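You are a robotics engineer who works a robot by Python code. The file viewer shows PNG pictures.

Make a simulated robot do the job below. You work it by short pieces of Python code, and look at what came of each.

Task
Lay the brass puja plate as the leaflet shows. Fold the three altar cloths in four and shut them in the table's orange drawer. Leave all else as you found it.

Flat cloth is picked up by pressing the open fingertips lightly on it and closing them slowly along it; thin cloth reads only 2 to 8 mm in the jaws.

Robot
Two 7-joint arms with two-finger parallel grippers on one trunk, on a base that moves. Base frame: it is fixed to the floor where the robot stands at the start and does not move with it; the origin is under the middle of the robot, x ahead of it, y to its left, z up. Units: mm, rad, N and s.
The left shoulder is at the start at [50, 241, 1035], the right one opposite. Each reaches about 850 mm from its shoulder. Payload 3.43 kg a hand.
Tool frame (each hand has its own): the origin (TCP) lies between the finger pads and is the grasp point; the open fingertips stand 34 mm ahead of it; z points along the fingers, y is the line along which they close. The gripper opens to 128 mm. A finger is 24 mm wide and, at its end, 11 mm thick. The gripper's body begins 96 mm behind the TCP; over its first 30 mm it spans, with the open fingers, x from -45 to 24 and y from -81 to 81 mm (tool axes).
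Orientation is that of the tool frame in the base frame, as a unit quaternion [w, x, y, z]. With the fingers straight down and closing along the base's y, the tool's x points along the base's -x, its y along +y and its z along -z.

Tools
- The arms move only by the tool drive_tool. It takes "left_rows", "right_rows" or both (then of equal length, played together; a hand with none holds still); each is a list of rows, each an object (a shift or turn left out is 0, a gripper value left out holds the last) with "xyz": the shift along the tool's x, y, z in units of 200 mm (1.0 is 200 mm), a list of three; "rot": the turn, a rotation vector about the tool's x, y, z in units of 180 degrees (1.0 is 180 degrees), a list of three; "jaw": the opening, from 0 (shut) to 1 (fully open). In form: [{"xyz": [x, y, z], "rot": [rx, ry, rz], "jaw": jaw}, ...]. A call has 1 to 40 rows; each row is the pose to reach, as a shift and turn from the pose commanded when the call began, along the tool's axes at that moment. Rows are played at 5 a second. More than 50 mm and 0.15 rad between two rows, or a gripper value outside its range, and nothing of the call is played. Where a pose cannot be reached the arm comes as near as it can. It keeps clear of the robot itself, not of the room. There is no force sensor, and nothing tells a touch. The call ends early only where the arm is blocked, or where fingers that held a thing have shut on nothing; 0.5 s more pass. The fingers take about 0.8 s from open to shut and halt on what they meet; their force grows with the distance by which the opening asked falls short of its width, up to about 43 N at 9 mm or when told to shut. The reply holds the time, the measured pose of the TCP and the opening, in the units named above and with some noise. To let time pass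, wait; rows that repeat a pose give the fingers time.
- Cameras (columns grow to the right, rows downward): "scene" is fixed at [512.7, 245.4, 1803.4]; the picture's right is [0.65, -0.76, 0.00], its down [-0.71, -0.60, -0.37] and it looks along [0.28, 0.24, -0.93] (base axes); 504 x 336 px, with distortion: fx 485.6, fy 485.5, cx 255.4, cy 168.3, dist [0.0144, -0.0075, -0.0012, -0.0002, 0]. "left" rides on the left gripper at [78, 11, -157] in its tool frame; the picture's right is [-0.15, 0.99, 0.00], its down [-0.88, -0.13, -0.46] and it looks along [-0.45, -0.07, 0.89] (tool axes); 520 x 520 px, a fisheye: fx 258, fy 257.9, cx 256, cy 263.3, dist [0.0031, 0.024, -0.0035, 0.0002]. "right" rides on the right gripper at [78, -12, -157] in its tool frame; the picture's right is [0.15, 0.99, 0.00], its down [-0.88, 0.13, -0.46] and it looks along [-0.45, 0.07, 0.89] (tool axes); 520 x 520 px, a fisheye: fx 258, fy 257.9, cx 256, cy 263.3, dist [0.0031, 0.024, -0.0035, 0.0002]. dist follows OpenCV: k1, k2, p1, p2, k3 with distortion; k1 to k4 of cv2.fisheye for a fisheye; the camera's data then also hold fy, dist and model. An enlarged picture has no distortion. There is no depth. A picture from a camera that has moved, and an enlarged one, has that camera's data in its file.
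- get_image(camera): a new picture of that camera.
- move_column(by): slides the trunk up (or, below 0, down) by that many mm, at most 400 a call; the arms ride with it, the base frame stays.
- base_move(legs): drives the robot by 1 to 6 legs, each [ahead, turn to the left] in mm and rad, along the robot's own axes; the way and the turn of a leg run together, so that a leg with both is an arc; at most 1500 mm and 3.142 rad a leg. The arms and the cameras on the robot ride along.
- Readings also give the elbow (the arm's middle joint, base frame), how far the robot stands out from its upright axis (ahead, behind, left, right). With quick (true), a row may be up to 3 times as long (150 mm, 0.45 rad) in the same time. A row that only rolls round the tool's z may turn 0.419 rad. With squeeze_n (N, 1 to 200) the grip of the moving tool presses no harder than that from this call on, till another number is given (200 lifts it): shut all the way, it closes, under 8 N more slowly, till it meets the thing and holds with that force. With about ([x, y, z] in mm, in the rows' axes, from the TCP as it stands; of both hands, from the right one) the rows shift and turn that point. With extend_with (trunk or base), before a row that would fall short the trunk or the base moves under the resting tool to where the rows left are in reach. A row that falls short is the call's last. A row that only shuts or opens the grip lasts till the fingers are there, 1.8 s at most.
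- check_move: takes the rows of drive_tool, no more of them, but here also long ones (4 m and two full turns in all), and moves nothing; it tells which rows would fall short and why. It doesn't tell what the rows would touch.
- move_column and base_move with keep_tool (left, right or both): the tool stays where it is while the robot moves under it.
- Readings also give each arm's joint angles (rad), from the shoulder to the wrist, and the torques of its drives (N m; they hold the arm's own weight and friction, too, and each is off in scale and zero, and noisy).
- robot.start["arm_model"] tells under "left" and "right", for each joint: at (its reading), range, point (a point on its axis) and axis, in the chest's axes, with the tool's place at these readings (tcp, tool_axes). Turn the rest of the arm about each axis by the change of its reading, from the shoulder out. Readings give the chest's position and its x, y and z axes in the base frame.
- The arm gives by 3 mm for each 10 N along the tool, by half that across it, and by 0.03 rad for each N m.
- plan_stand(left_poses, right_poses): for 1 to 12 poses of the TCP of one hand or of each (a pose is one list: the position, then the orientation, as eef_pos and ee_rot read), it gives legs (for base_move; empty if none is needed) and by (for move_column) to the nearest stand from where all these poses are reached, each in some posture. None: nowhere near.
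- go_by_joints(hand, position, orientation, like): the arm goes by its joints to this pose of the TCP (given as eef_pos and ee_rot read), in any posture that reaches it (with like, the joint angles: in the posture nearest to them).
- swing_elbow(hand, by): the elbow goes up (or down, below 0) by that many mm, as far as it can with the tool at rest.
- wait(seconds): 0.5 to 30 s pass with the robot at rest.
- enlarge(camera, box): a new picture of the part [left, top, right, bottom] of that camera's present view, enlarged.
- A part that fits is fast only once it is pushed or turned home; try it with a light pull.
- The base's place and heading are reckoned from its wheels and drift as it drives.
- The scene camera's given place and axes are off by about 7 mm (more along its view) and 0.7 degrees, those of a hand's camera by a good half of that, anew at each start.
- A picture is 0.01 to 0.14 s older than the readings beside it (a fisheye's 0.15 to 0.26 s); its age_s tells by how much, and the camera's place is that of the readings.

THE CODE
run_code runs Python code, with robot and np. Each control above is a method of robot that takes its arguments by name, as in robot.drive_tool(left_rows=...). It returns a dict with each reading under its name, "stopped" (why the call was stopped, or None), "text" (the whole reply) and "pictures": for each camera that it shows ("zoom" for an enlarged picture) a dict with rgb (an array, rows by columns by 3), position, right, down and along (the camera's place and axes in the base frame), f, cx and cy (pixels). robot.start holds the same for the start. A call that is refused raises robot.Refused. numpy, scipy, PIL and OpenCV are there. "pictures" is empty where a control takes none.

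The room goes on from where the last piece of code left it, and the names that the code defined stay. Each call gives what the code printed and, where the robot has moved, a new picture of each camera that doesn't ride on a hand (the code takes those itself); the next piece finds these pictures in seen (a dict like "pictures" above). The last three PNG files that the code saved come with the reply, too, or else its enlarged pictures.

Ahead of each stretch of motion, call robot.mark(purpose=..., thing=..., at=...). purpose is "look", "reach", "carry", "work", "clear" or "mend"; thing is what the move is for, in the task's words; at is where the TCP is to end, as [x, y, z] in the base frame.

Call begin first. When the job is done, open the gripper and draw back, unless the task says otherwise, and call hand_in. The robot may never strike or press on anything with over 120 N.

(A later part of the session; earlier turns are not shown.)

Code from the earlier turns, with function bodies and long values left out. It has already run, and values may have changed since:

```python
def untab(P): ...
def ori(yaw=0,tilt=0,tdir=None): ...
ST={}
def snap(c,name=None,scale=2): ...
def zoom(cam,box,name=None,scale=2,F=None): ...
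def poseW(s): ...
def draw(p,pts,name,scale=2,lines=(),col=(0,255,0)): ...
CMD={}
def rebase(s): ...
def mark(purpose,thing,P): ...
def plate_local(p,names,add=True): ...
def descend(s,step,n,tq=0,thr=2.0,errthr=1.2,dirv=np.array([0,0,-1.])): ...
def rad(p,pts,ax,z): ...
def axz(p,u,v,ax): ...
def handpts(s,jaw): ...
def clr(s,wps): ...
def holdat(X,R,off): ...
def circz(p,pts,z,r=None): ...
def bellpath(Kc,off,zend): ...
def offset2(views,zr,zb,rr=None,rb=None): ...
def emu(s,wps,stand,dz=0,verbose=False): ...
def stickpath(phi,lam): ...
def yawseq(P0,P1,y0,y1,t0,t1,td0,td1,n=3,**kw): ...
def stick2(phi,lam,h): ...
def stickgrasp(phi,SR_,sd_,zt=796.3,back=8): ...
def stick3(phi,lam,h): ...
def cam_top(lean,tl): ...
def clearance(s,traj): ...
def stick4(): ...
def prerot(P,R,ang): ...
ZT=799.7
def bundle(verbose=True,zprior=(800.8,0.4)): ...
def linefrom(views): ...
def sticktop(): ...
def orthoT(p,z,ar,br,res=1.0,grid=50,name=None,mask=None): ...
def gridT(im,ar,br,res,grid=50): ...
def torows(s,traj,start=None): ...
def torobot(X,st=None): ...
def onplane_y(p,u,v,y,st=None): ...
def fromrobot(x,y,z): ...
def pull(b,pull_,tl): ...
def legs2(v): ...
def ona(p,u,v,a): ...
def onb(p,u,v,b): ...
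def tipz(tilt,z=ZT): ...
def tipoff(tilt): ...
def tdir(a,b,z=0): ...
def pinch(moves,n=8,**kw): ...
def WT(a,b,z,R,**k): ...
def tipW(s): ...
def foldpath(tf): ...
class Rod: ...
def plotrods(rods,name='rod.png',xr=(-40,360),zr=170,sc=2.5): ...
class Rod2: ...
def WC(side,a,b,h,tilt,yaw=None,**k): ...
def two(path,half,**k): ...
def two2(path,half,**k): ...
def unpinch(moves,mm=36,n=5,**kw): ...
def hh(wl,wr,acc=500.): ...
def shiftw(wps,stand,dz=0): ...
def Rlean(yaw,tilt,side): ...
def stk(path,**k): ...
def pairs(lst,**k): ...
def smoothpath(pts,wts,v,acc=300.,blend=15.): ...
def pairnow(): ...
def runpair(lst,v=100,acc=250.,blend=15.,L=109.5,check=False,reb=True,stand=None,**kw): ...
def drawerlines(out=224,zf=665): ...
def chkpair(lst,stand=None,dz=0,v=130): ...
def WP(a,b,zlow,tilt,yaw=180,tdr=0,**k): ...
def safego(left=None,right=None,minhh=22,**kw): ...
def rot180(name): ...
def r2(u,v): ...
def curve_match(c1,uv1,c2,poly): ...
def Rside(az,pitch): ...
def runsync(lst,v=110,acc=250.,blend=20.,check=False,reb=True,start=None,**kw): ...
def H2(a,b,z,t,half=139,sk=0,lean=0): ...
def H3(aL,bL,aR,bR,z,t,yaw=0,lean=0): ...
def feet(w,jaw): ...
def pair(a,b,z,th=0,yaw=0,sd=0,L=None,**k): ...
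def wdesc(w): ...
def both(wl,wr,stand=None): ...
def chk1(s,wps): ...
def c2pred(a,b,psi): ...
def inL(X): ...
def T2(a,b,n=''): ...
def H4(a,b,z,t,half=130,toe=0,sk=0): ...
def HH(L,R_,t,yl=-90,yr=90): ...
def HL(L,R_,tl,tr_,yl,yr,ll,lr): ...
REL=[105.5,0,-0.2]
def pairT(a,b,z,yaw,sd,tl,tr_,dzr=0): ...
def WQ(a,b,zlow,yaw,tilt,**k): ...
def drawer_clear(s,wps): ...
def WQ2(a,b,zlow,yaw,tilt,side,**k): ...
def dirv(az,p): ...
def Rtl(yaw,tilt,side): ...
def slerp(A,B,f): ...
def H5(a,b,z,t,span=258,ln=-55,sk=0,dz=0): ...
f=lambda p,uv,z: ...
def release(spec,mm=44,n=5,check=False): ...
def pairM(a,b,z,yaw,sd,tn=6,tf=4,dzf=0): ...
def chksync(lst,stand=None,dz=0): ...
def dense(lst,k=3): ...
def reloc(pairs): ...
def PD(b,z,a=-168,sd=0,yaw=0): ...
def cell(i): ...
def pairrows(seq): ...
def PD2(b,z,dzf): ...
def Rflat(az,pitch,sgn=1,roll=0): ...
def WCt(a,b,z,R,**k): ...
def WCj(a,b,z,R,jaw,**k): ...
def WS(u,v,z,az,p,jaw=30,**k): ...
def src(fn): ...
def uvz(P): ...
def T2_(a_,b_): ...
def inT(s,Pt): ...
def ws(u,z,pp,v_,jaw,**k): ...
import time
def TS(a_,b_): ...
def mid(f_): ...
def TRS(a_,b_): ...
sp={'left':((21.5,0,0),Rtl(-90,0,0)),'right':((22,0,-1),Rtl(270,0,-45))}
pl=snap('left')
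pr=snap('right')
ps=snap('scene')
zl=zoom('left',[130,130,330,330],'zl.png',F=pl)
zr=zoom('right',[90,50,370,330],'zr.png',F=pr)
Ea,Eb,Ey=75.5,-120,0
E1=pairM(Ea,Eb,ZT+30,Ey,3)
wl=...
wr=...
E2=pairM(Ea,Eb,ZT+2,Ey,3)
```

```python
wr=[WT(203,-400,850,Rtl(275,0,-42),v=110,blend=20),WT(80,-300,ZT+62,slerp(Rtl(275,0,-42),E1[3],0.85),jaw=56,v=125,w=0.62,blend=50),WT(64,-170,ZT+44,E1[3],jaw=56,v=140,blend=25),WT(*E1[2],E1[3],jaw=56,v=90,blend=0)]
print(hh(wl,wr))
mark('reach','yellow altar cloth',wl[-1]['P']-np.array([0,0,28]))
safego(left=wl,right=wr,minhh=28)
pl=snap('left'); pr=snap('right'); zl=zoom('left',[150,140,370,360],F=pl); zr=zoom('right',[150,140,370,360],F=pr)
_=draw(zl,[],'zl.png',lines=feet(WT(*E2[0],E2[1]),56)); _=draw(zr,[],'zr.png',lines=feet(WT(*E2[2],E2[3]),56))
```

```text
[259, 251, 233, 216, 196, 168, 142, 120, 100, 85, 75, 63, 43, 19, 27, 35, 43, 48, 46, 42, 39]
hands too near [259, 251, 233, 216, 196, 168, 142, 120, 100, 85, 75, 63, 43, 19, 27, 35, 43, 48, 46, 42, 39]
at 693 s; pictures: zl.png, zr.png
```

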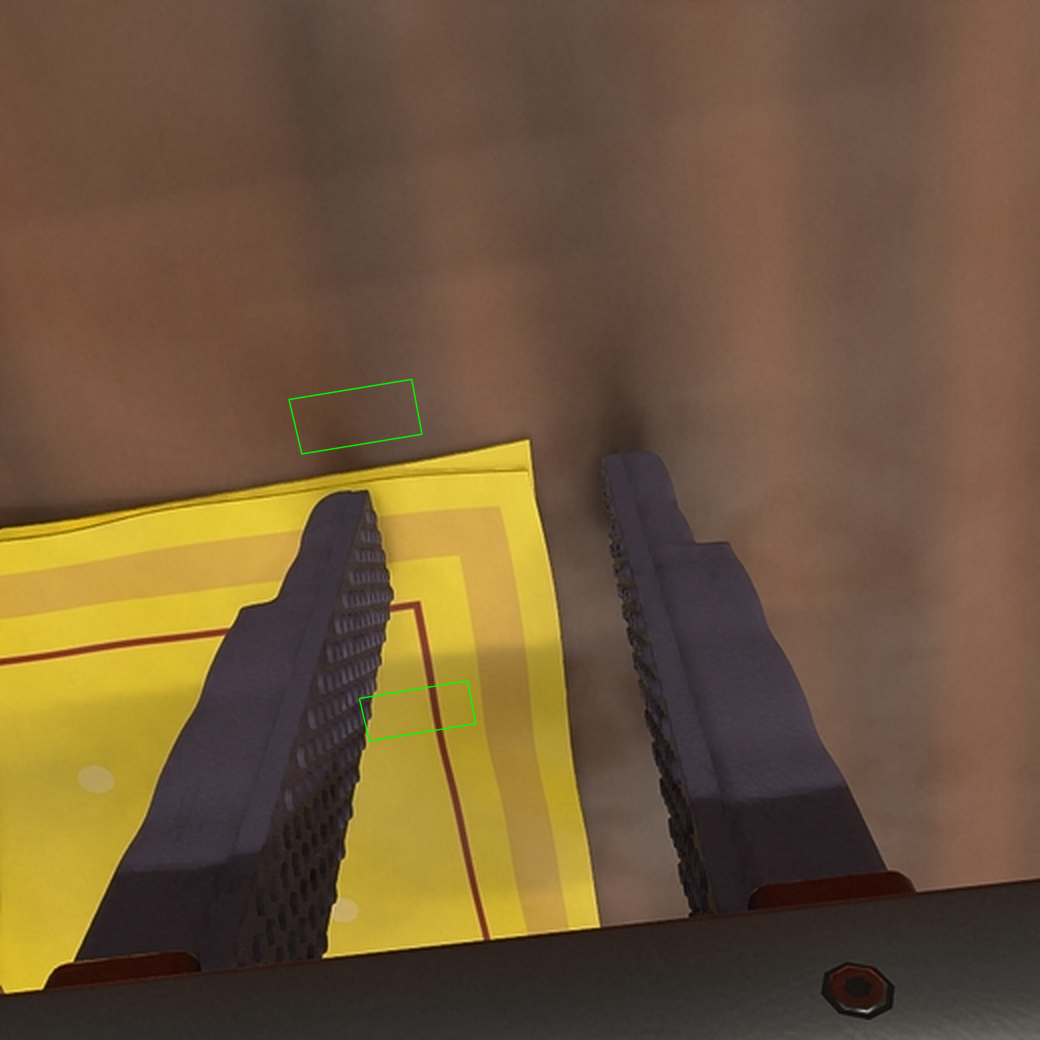

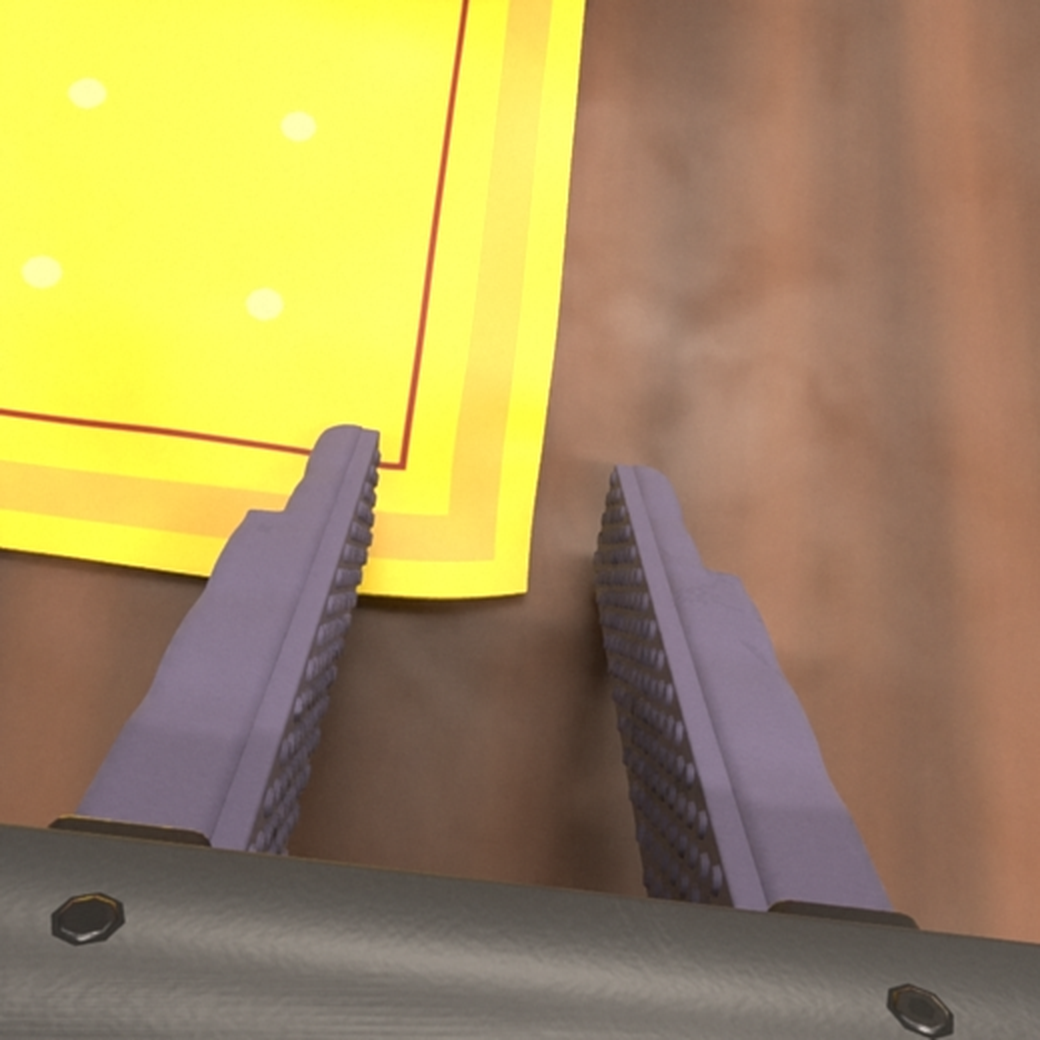

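```python
wr=[WT(203,-400,850,Rtl(275,0,-42),v=120,blend=20),WT(72,-290,ZT+60,E1[3],jaw=56,v=150,w=0.7,blend=35),WT(66,-170,ZT+42,E1[3],jaw=56,v=150,blend=25),WT(*E1[2],E1[3],jaw=56,v=90,blend=0)]
print(hh(wl,wr))
mark('reach','yellow altar cloth',wl[-1]['P']-np.array([0,0,28]))
safego(left=wl,right=wr,minhh=28)
pl=snap('left'); pr=snap('right'); zl=zoom('left',[150,140,370,360],F=pl); zr=zoom('right',[150,140,370,360],F=pr)
_=draw(zl,[],'zl.png',lines=feet(WT(*E2[0],E2[1]),56)); _=draw(zr,[],'zr.png',lines=feet(WT(*E2[2],E2[3]),56))
```

```text
[259, 251, 233, 216, 191, 161, 135, 112, 94, 81, 67, 53, 38, 39, 45, 47, 48, 48, 45, 41, 39]
21 rows; every row is in reach
t 697.6 21 rows
left tab [ 183.4 -118.   863.4] err [-0.  -0.2 -0. ] rot err 0.0049 open 55.0 q [1.62, 0.3, -1.97, 1.15, -1.27, 1.25, 0.78] elb [1.000e+00 8.400e+01 1.191e+03]
right tab [  70.7 -118.7  862.1] err [1.2 0.7 1.4] rot err 0.0075 open 56.9 q [1.52, -0.18, -1.8, 1.25, -1.66, 1.38, -1.7] elb [  -4. -396. 1164.]
at 698 s; pictures: scene, zl.png, zr.png
```

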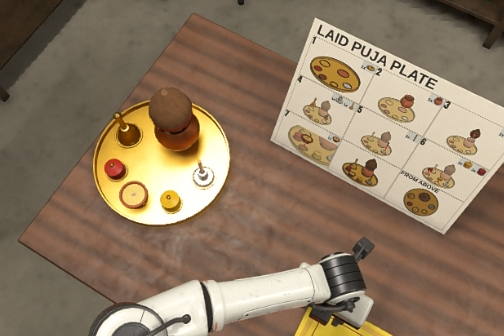

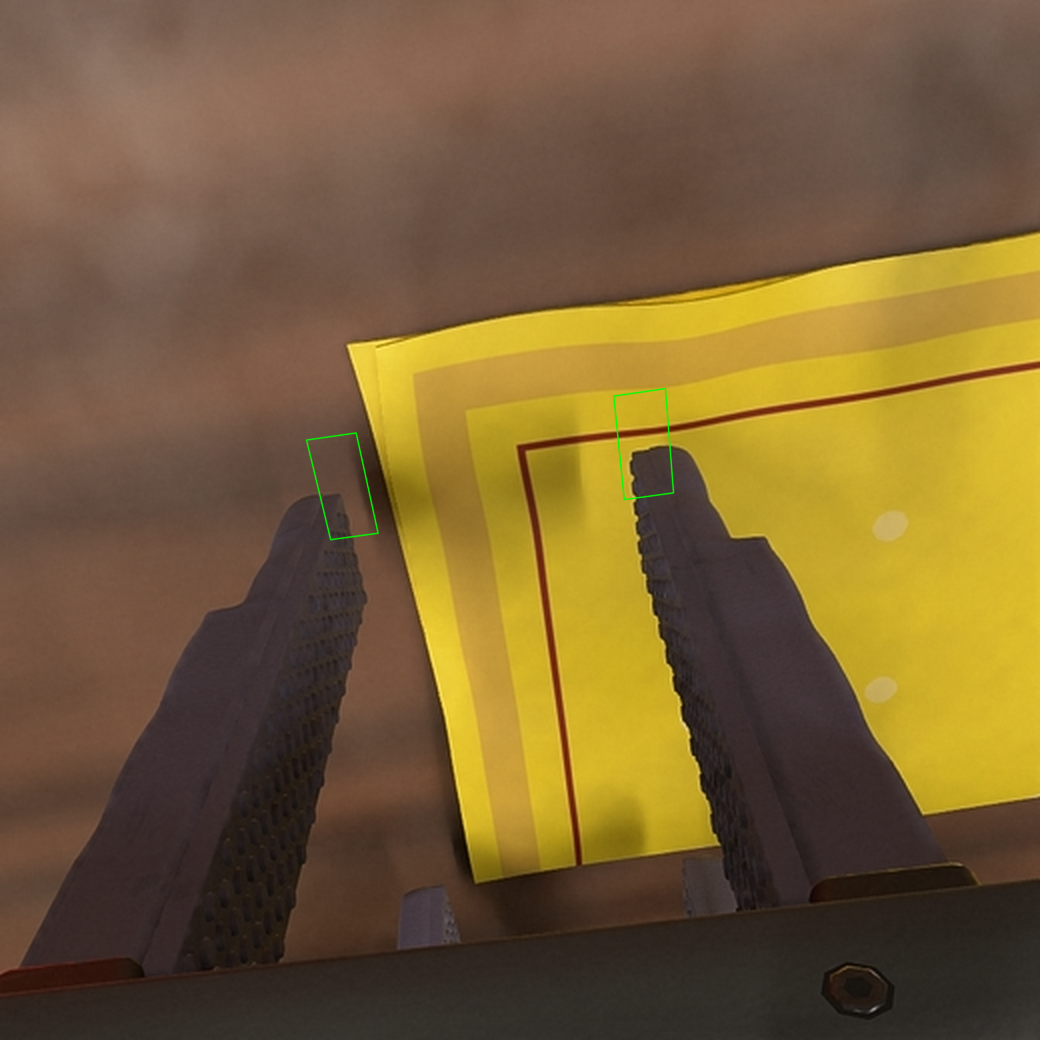

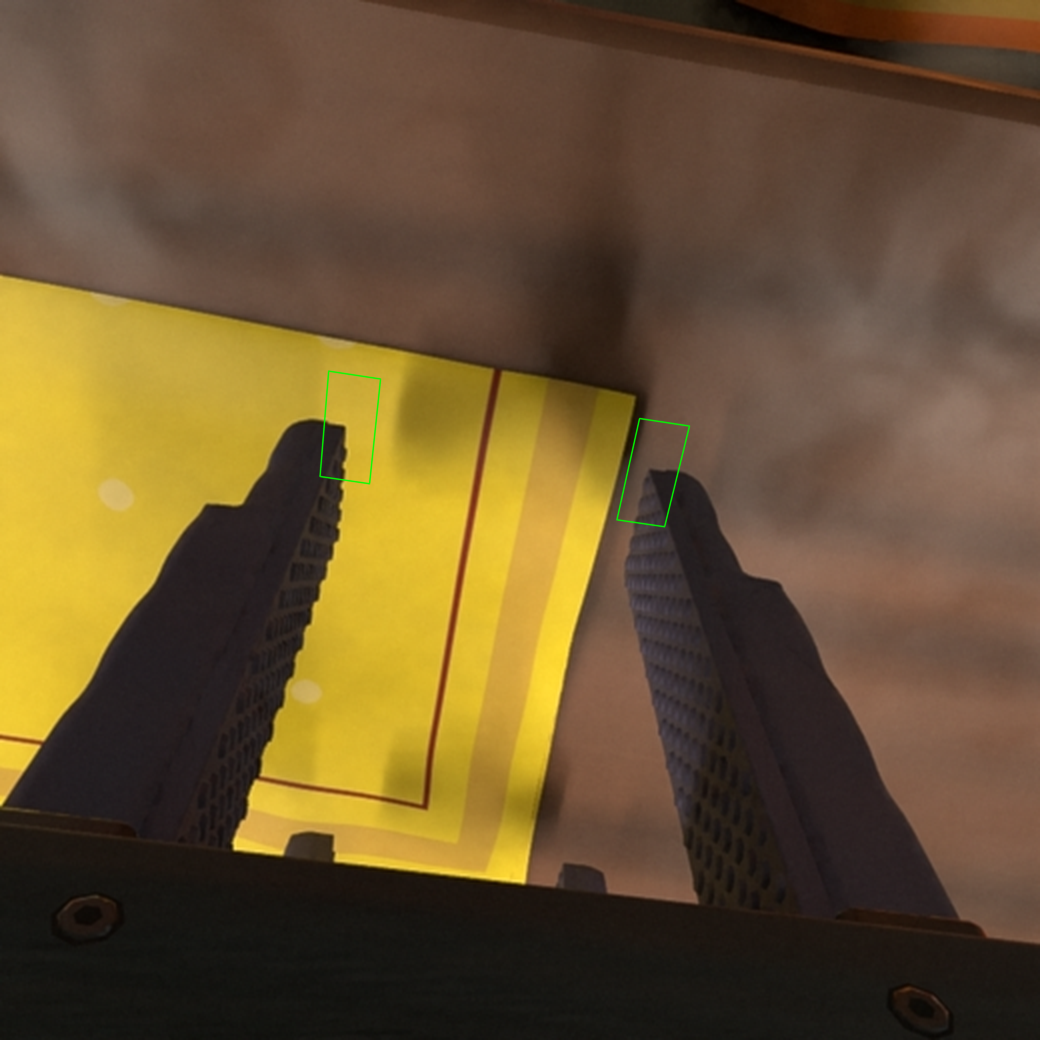

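```python
print('tube end',T2_((475,882),(636,396)),'corner',T2_((522,448),(426,807)))
Eb=-119
E2=pairM(Ea+0.5,Eb,ZT+1.8,Ey,3)
mark('reach','yellow altar cloth',WT(*E2[2],E2[3])['P'])
r=runsync([pairM(Ea+0.5,Eb,ZT+20,Ey,3),E2],v=45,blend=6)
pl=snap('left'); pr=snap('right'); zl=zoom('left',[170,160,350,340],'zl.png',F=pl); zr=zoom('right',[170,160,350,340],'zr.png',F=pr)
for s in('left','right'):
    P,R=poseW(s); o=ST[s+'_opening']; print(s,[untab(P+R@np.array([0,sy*(o/2+5),34.])).round(1).tolist() for sy in(-1,1)])
```

```text
tube end (array([ 57.3, -95.4, 802.5]), 1.1) corner (array([ 184.7, -125.6,  802.6]), 1.5)
span 106..106 hands 39 {'left': {'table': -1.3}, 'right': {'table': -1.5}}
5 rows; every row is in reach
t 698.9 5 rows
left tab [ 184.2 -117.4  836.8] err [-0.4  0.1 -1.6] rot err 0.0068 open 55.0 q [1.57, 0.28, -1.98, 1.1, -1.28, 1.22, 0.75] elb [   2.   78. 1175.]
right tab [  72.4 -117.5  837.1] err [-0.   0.2 -1.8] rot err 0.0051 open 56.9 q [1.48, -0.2, -1.84, 1.21, -1.69, 1.34, -1.7] elb [  -7. -392. 1150.]
left [[181.9, -86.9, 801.1], [181.6, -151.8, 804.8]]
right [[76.0, -152.7, 805.2], [76.2, -85.9, 801.5]]
at 699 s; pictures: scene, zl.png, zr.png
```

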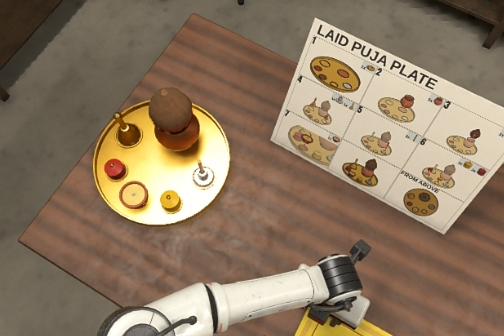

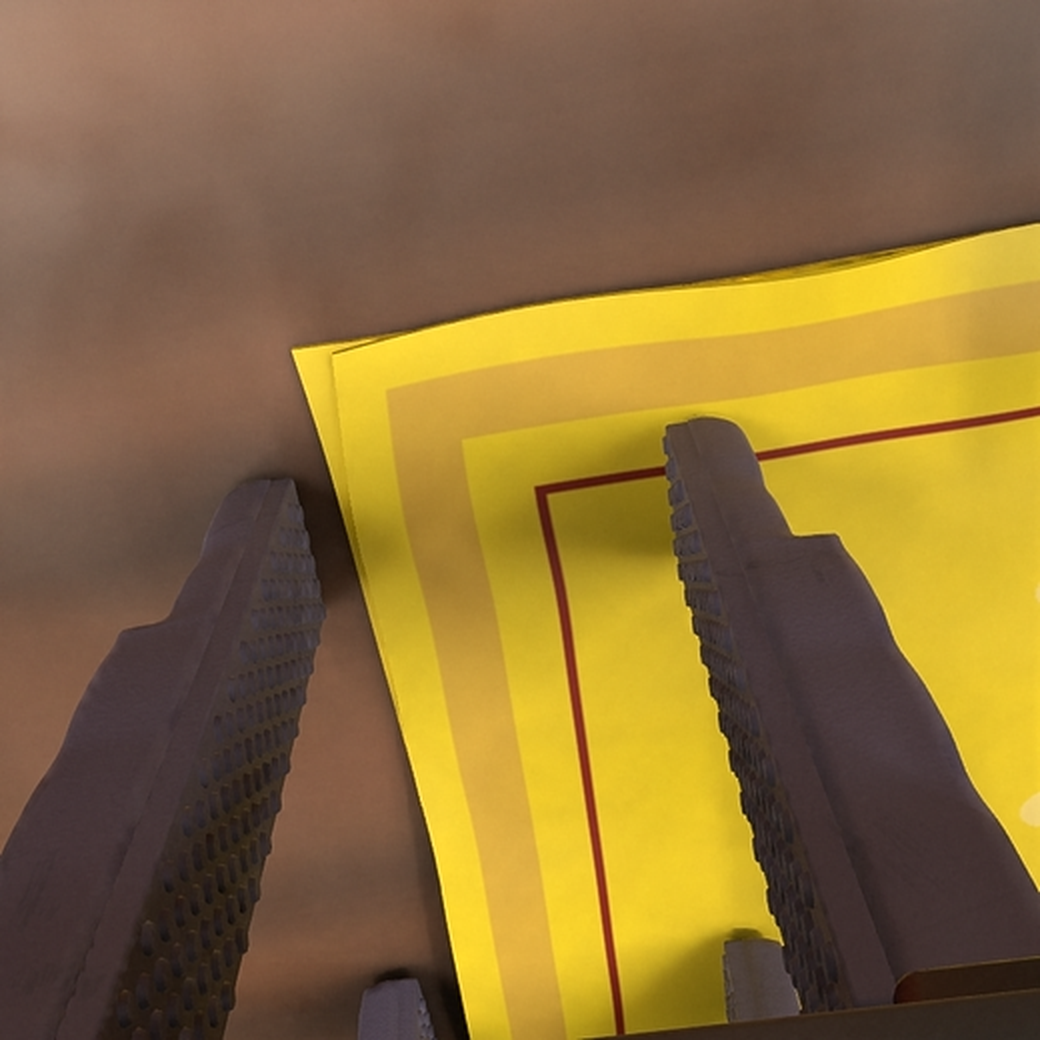

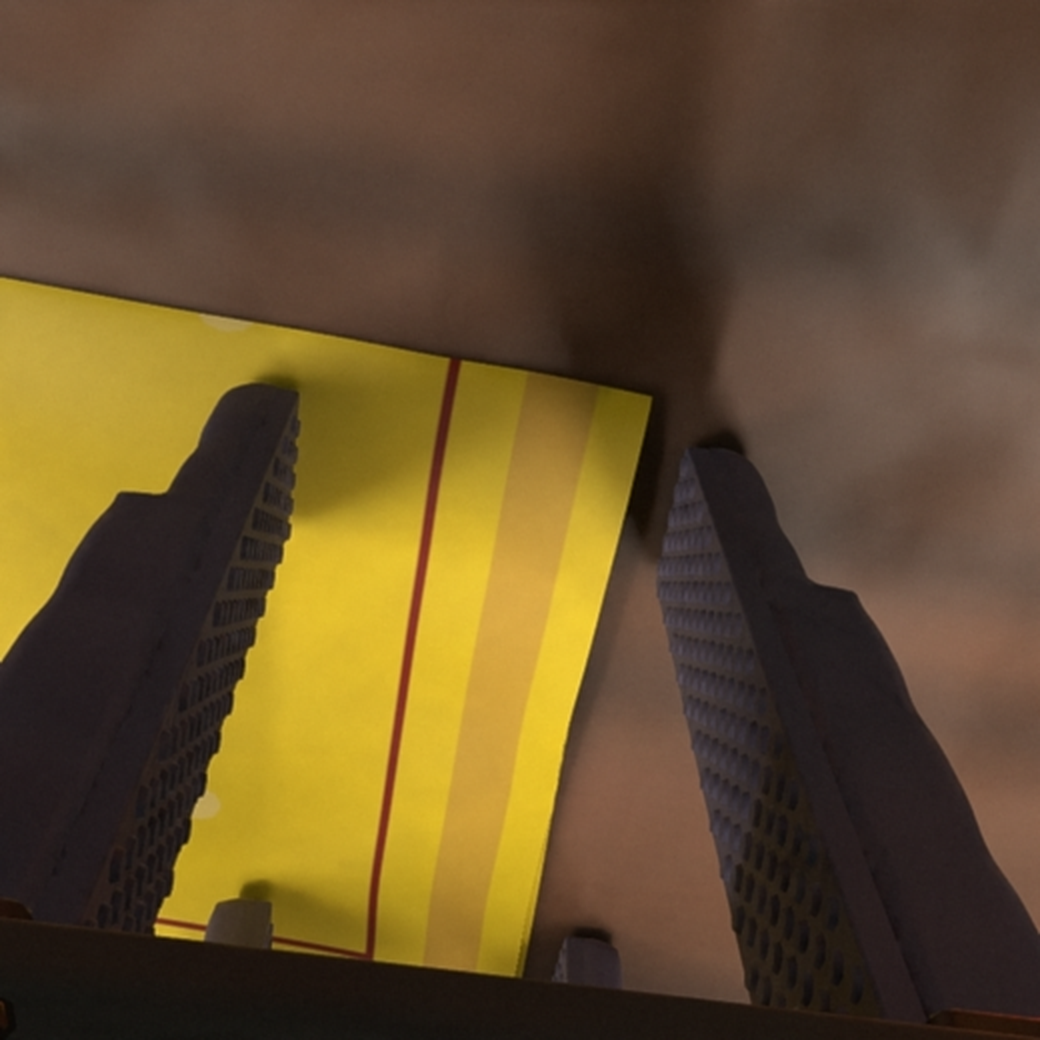

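```python
d=tdir(0,-26)
mark('reach','yellow altar cloth',CMD['right'][0]+d)
pinch({'left':d,'right':d},n=10)
pl=snap('left'); pr=snap('right'); zl=zoom('left',[170,160,350,340],'zl.png',F=pl); zr=zoom('right',[170,160,350,340],'zr.png',F=pr)
```

```text
t 701.9 11 rows
left tab [ 183.  -142.8  837.9] err [ 0.9 -0.3 -2.7] rot err 0.0056 open 4.8 q [1.56, 0.22, -1.97, 1.06, -1.28, 1.23, 0.78] elb [   6.   59. 1173.]
right tab [  72.1 -143.4  836.9] err [ 0.3  0.2 -1.6] rot err 0.0063 open 7.4 q [1.49, -0.11, -1.85, 1.32, -1.7, 1.33, -1.67] elb [  -0. -418. 1154.]
at 702 s; pictures: scene, zl.png, zr.png
```

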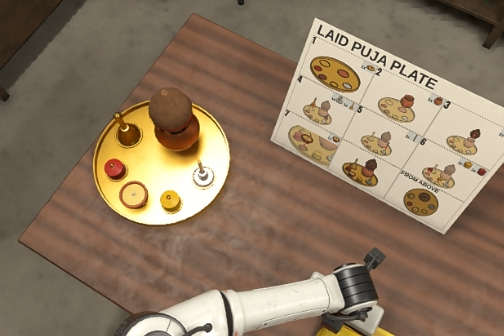

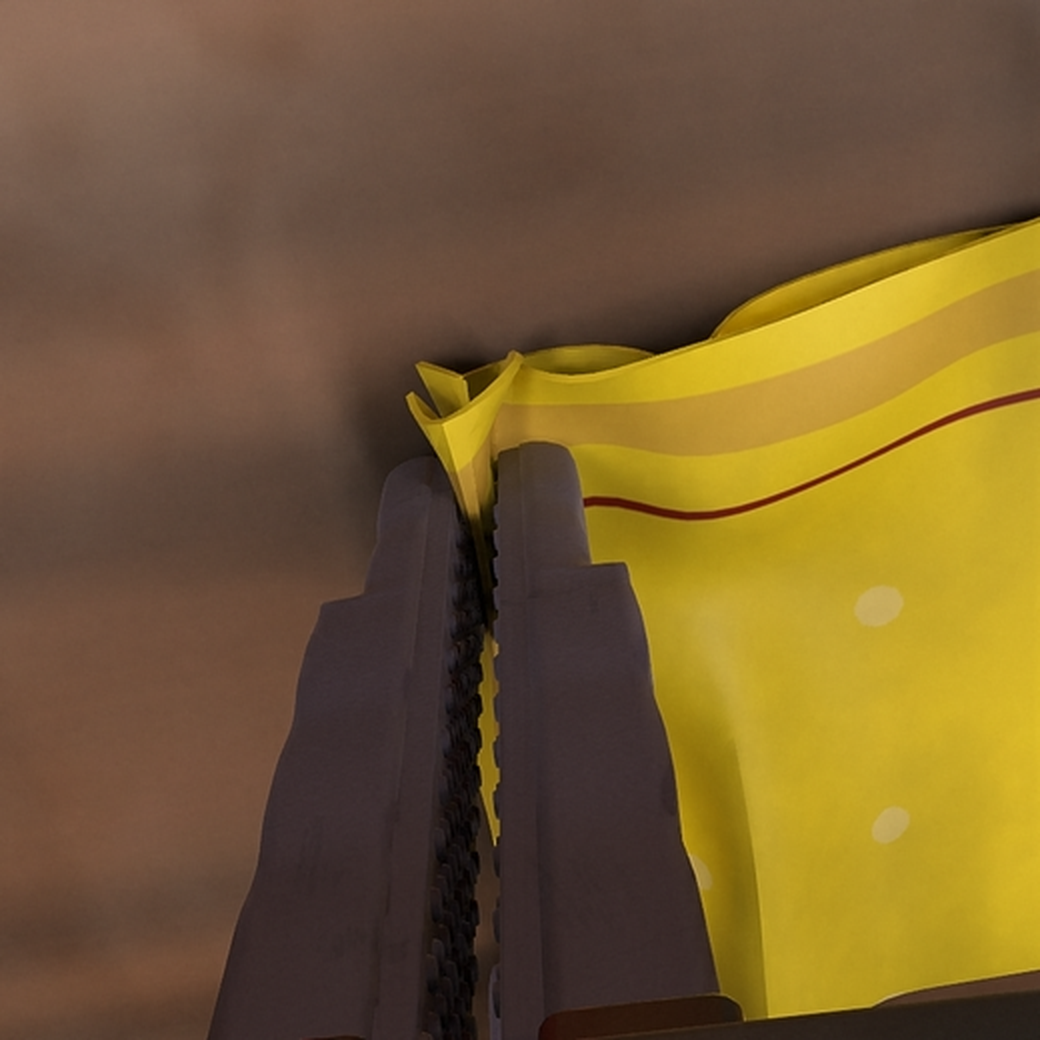

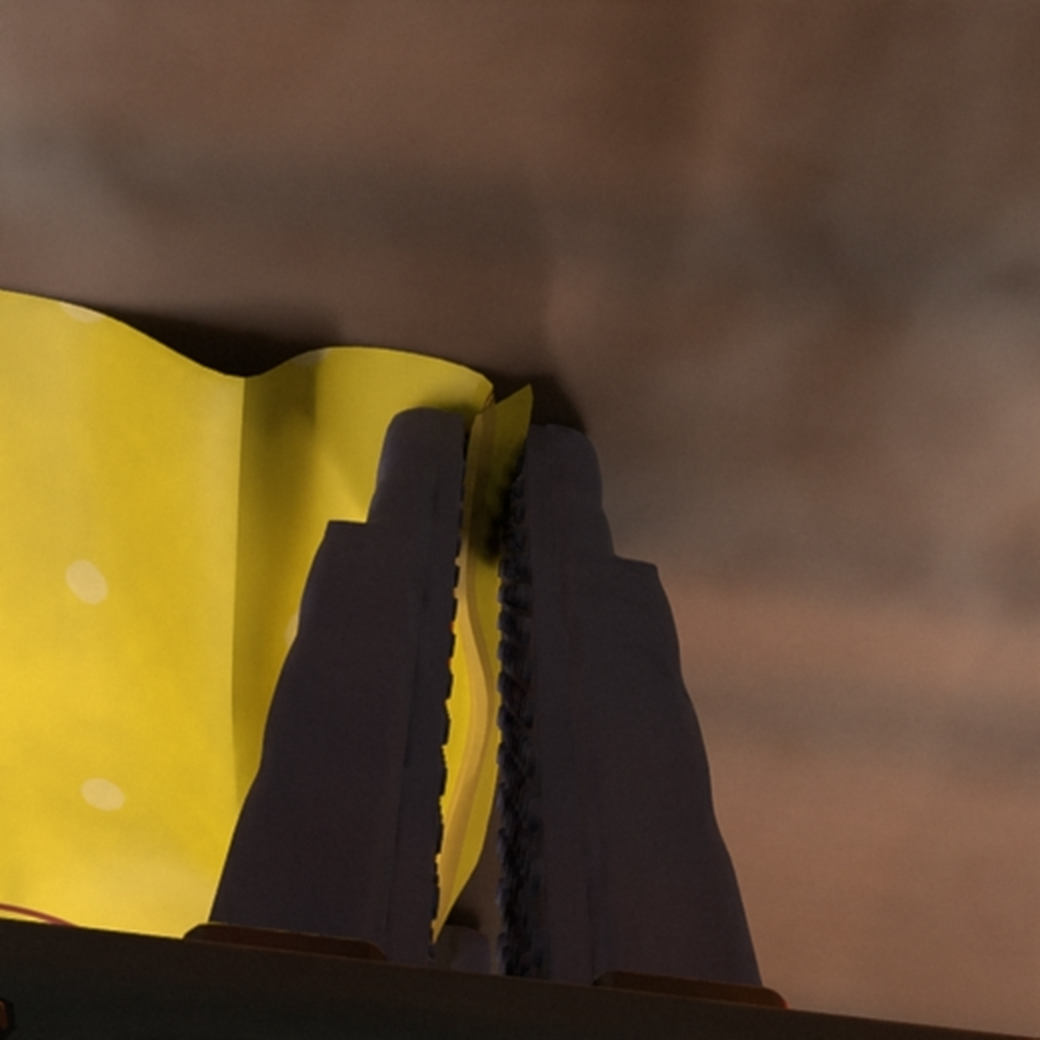

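```python
zl=zoom('left',[222,205,292,275],'zl.png',F=pl); zr=zoom('right',[220,212,300,292],'zr.png',F=pr)
pr2=snap('right','r.png')
```

```text
at 702 s; pictures: zl.png, zr.png, r.png
```

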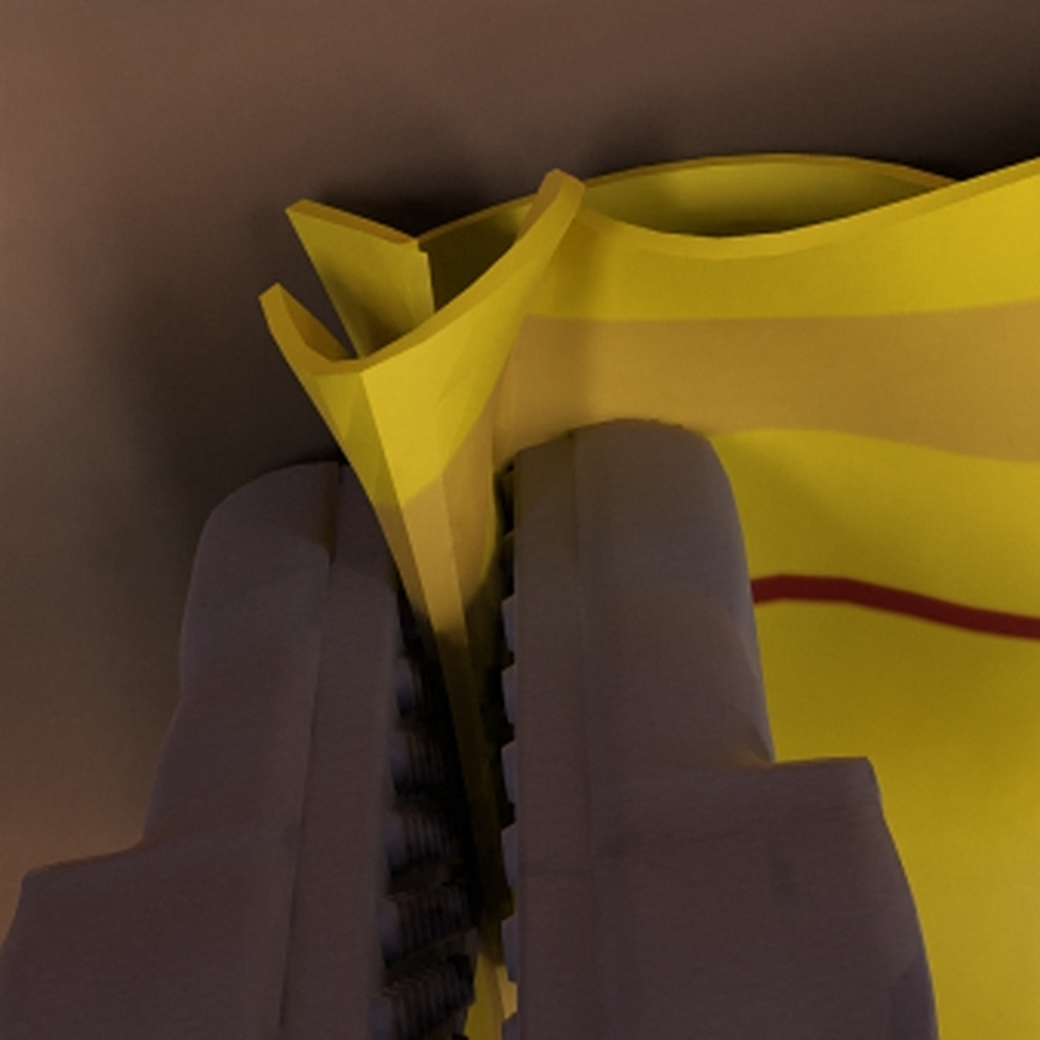

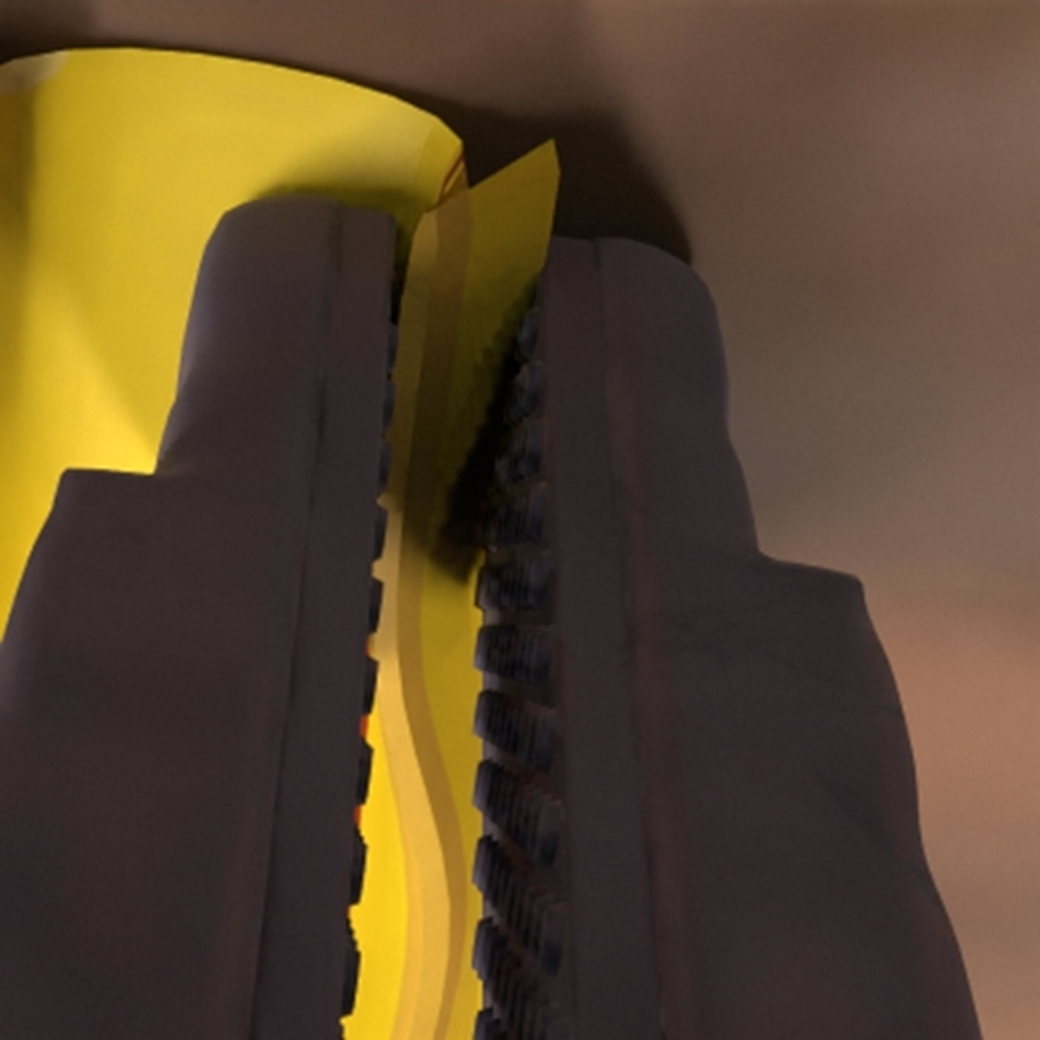

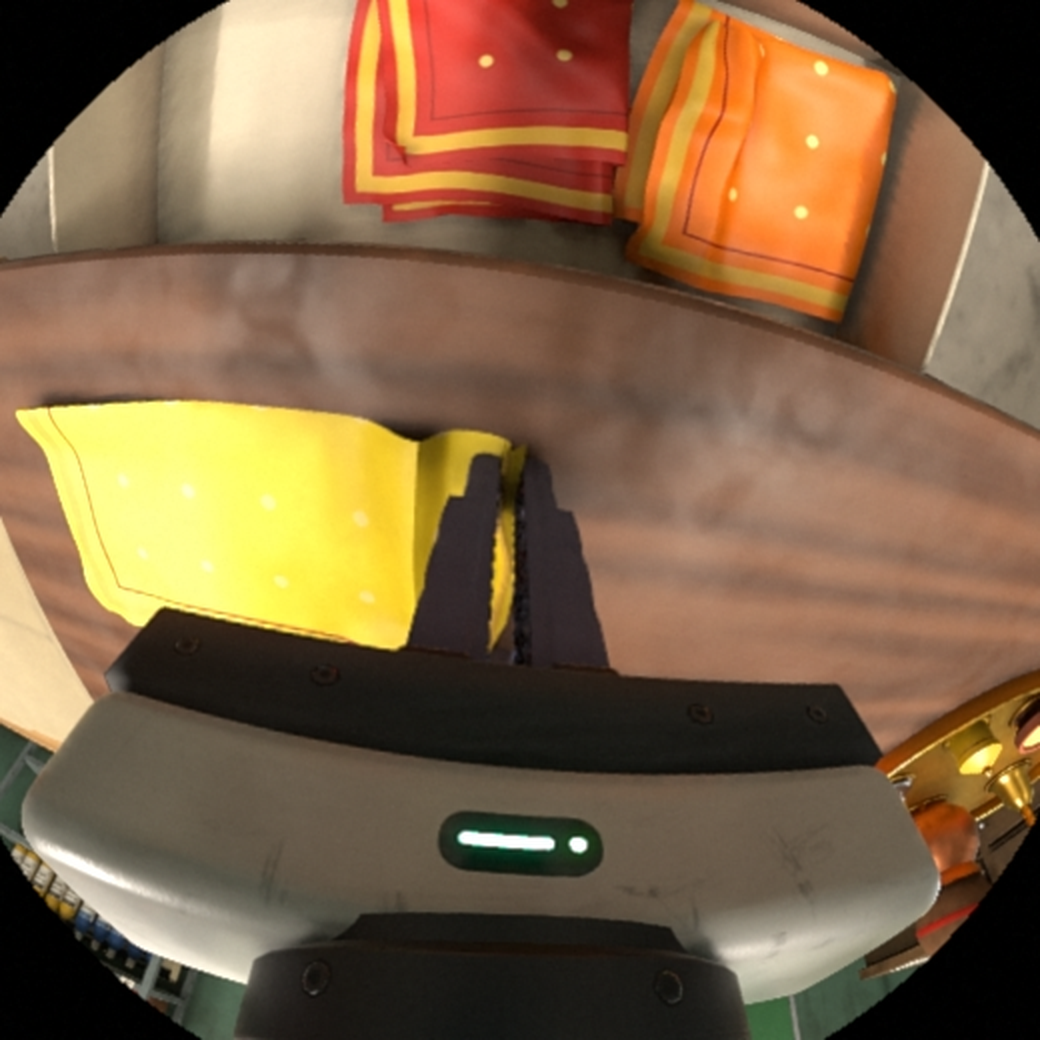

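```python
Eb2=-145.5
up=[pairM(76,Eb2-3,ZT+25,0,2),pairM(75,Eb2-28,ZT+85,0,0)]
mark('carry','yellow altar cloth',WT(*pairM(20,-260,ZT+300,0,0)[2],E2[3])['P'])
runsync(up,v=60,blend=8)
pl=snap('left'); pr=snap('right'); zl=zoom('left',[190,170,350,330],'zl.png',F=pl); zr=zoom('right',[170,170,330,330],'zr.png',F=pr); z2=zoom('left',[222,205,292,275],'z2.png',F=pl)
```

```text
span 105..106 hands 39 {'left': {'table': 7.3}, 'right': {'table': 6.2}}
9 rows; every row is in reach
t 704.4 9 rows
left tab [ 183.5 -174.1  915.1] err [-0.7  0.5  3.3] rot err 0.0077 open 4.6 q [1.7, 0.12, -1.96, 1.03, -1.21, 1.38, 0.84] elb [   8.   30. 1217.]
right tab [  72.4 -174.3  917. ] err [-1.1  0.6  1.5] rot err 0.0086 open 6.5 q [1.62, 0.06, -1.73, 1.53, -1.61, 1.4, -1.67] elb [   5. -472. 1197.]
at 704 s; pictures: scene, zl.png, zr.png, z2.png
```

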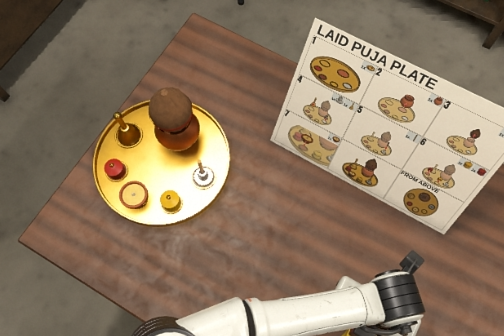

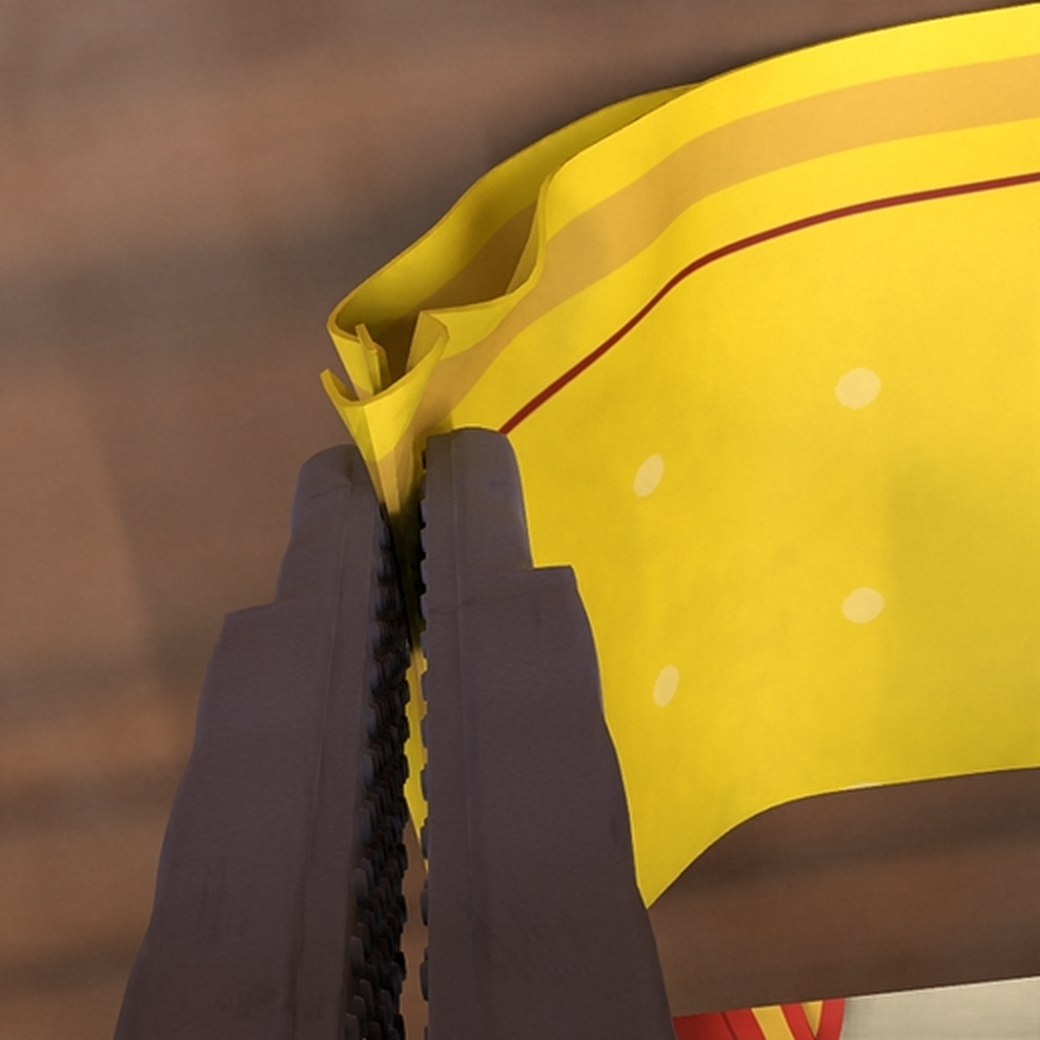

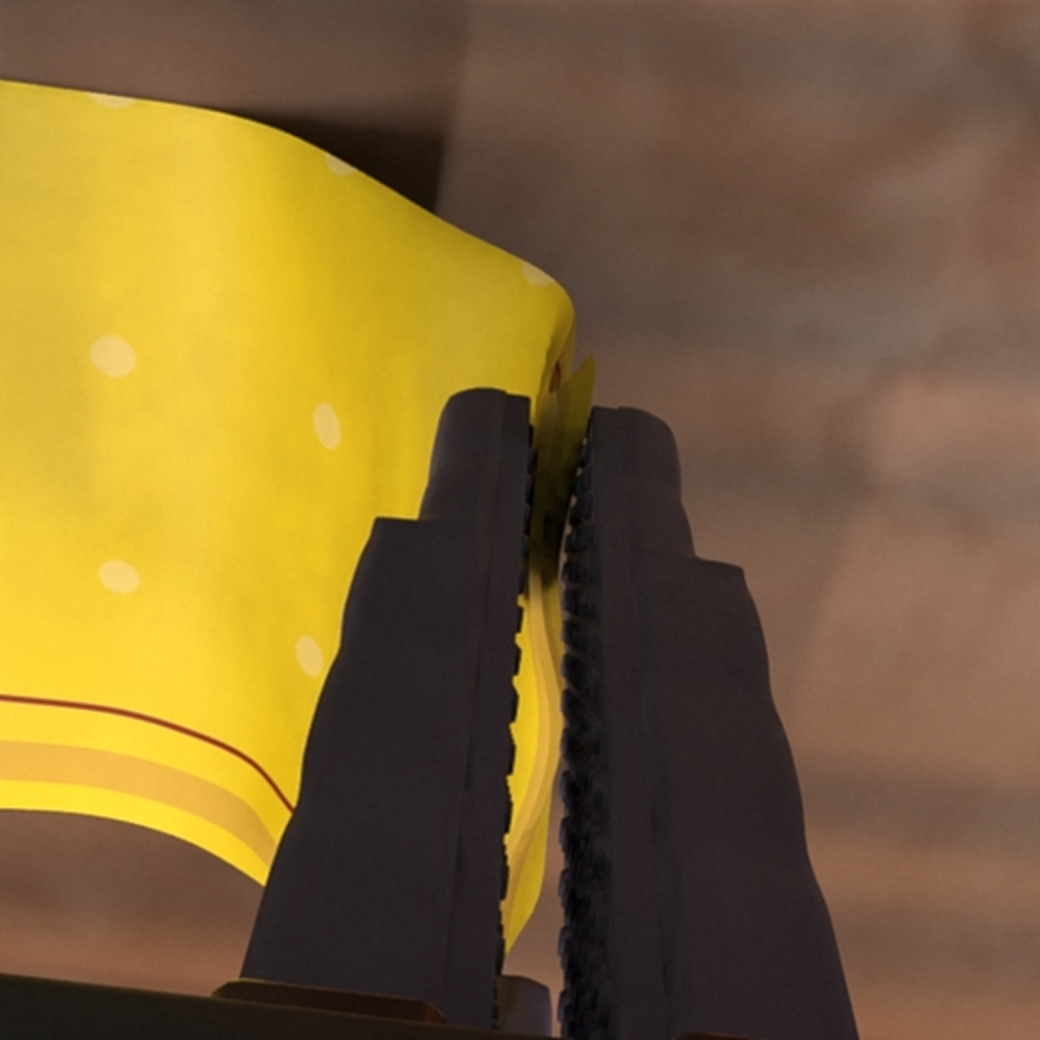

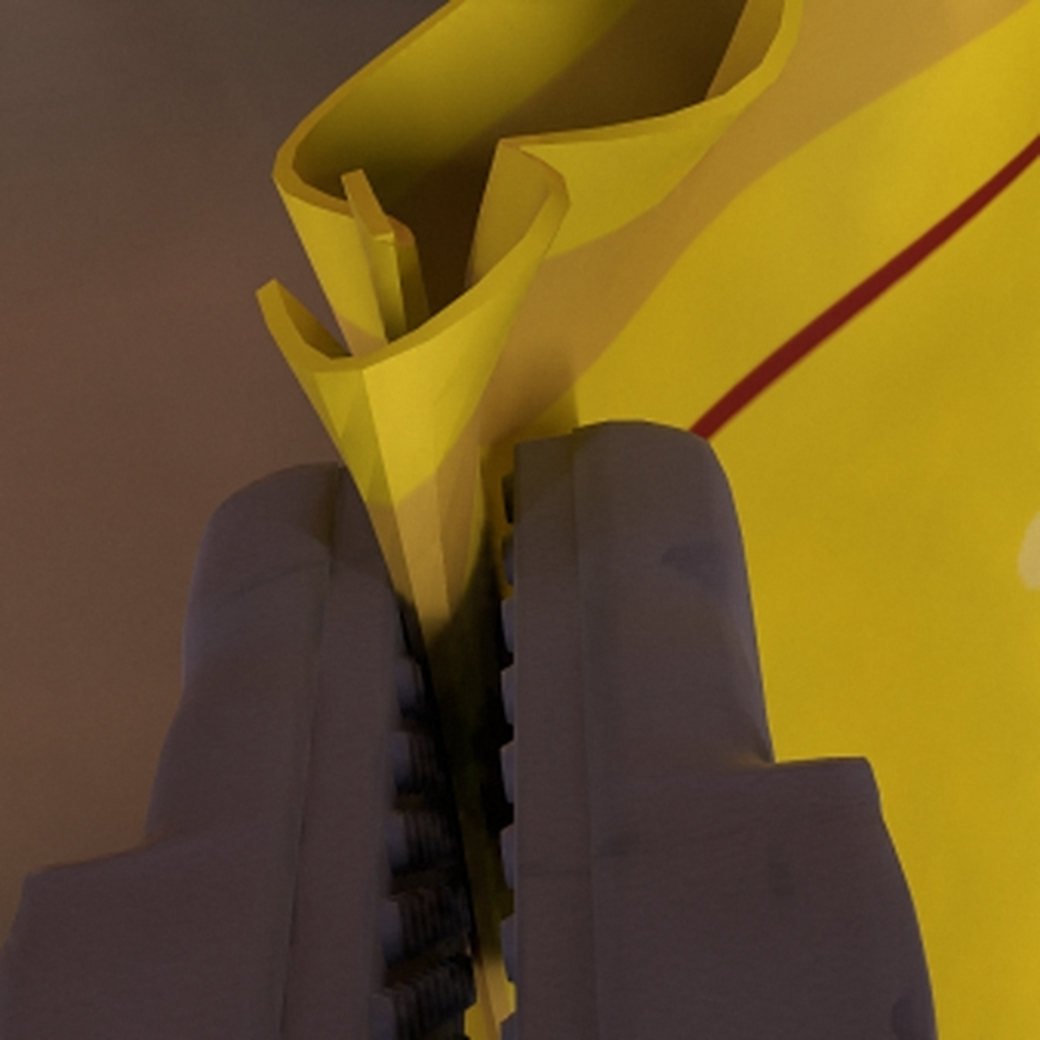

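```python
up=[pairM(70,-240,ZT+190,0,0),pairM(50,-262,ZT+280,0,0),pairM(25,-250,ZT+318,0,0)]
print(chksync(dense([pairM(75,-174,ZT+85,0,0)]+up)))
layd=[pairM(-110,-330,ZT+318,-18,0),pairM(-150,-240,1080,-5,0),PD(-215,1000),PD(-240,958),PD(-339,925),PD(-385,865),PD(-418,795),PD(-408,772),PD(-370,748),PD(-325,708),PD(-290,676),PD(-262,676),PD(-262,900)]
for st in[(-472,-208,-18),(-478,-208,-22),(-490,-205,-20),(-472,-212,-14)]:
    print(st,chksync(dense(layd[:7],4),st),chksync(dense(layd[6:],4),st))
```

```text
every row is in reach
(-472, -208, -18) every row is in reach every row is in reach
(-478, -208, -22) every row is in reach every row is in reach
(-490, -205, -20) every row is in reach every row is in reach
(-472, -212, -14) every row is in reach every row is in reach
at 704 s; pictures: scene
```

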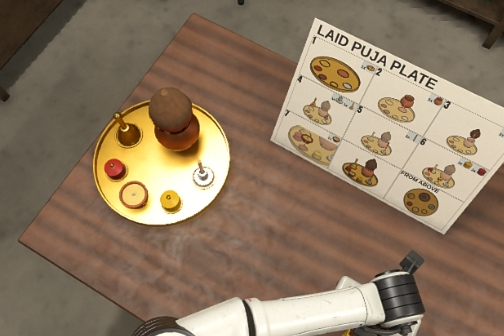

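```python
lay_m=[PD(-385,865),PD(-435,795),PD(-425,772),PD(-370,748)]
for st in[(-475,-218,-6),(-475,-216,-9),(-475,-213,-12)]: print(st,chksync(dense(layd[:4]+lay_m,4),st))
mark('carry','yellow altar cloth',WT(*up[-1][2],up[-1][3])['P'])
runsync(up,v=110,blend=25)
time.sleep(2)
pl=snap('left'); pr=snap('right','r.png'); zl=zoom('left',[190,150,350,310],'zl.png',F=pl); z2=zoom('left',[222,205,292,275],'z2.png',F=pl)
```

```text
(-475, -218, -6) left hand would fall short: row 1, 19, 20, 21, 22, 23, 24, 25, 26, 27 (row 1: the arm would meet the robot's body; short by 17.0 mm and 0.017 rad; no clear posture reache
(-475, -216, -9) left hand would fall short: row 20, 21, 22, 23, 24, 25 (row 20: the arm would meet the robot's body; short by 11.0 mm and 0.0 rad; no clear posture reaches the last pose 
(-475, -213, -12) every row is in reach
span 105..106 hands 38 {'left': {}, 'right': {}}
16 rows; every row is in reach
t 708.1 16 rows
left tab [ 131.8 -249.9 1151.7] err [ 1.   0.1 -0.3] rot err 0.0068 open 4.6 q [2.06, -0.06, -1.74, 0.87, -1.02, 1.78, 0.95] elb [ -28.  -27. 1327.]
right tab [  21.4 -249.6 1151.8] err [ 0.1 -0.4 -0.3] rot err 0.0023 open 6.5 q [2.02, 0.3, -1.42, 1.71, -1.2, 1.76, -1.67] elb [ -35. -542. 1318.]
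at 710 s; pictures: scene, r.png, zl.png, z2.png
```

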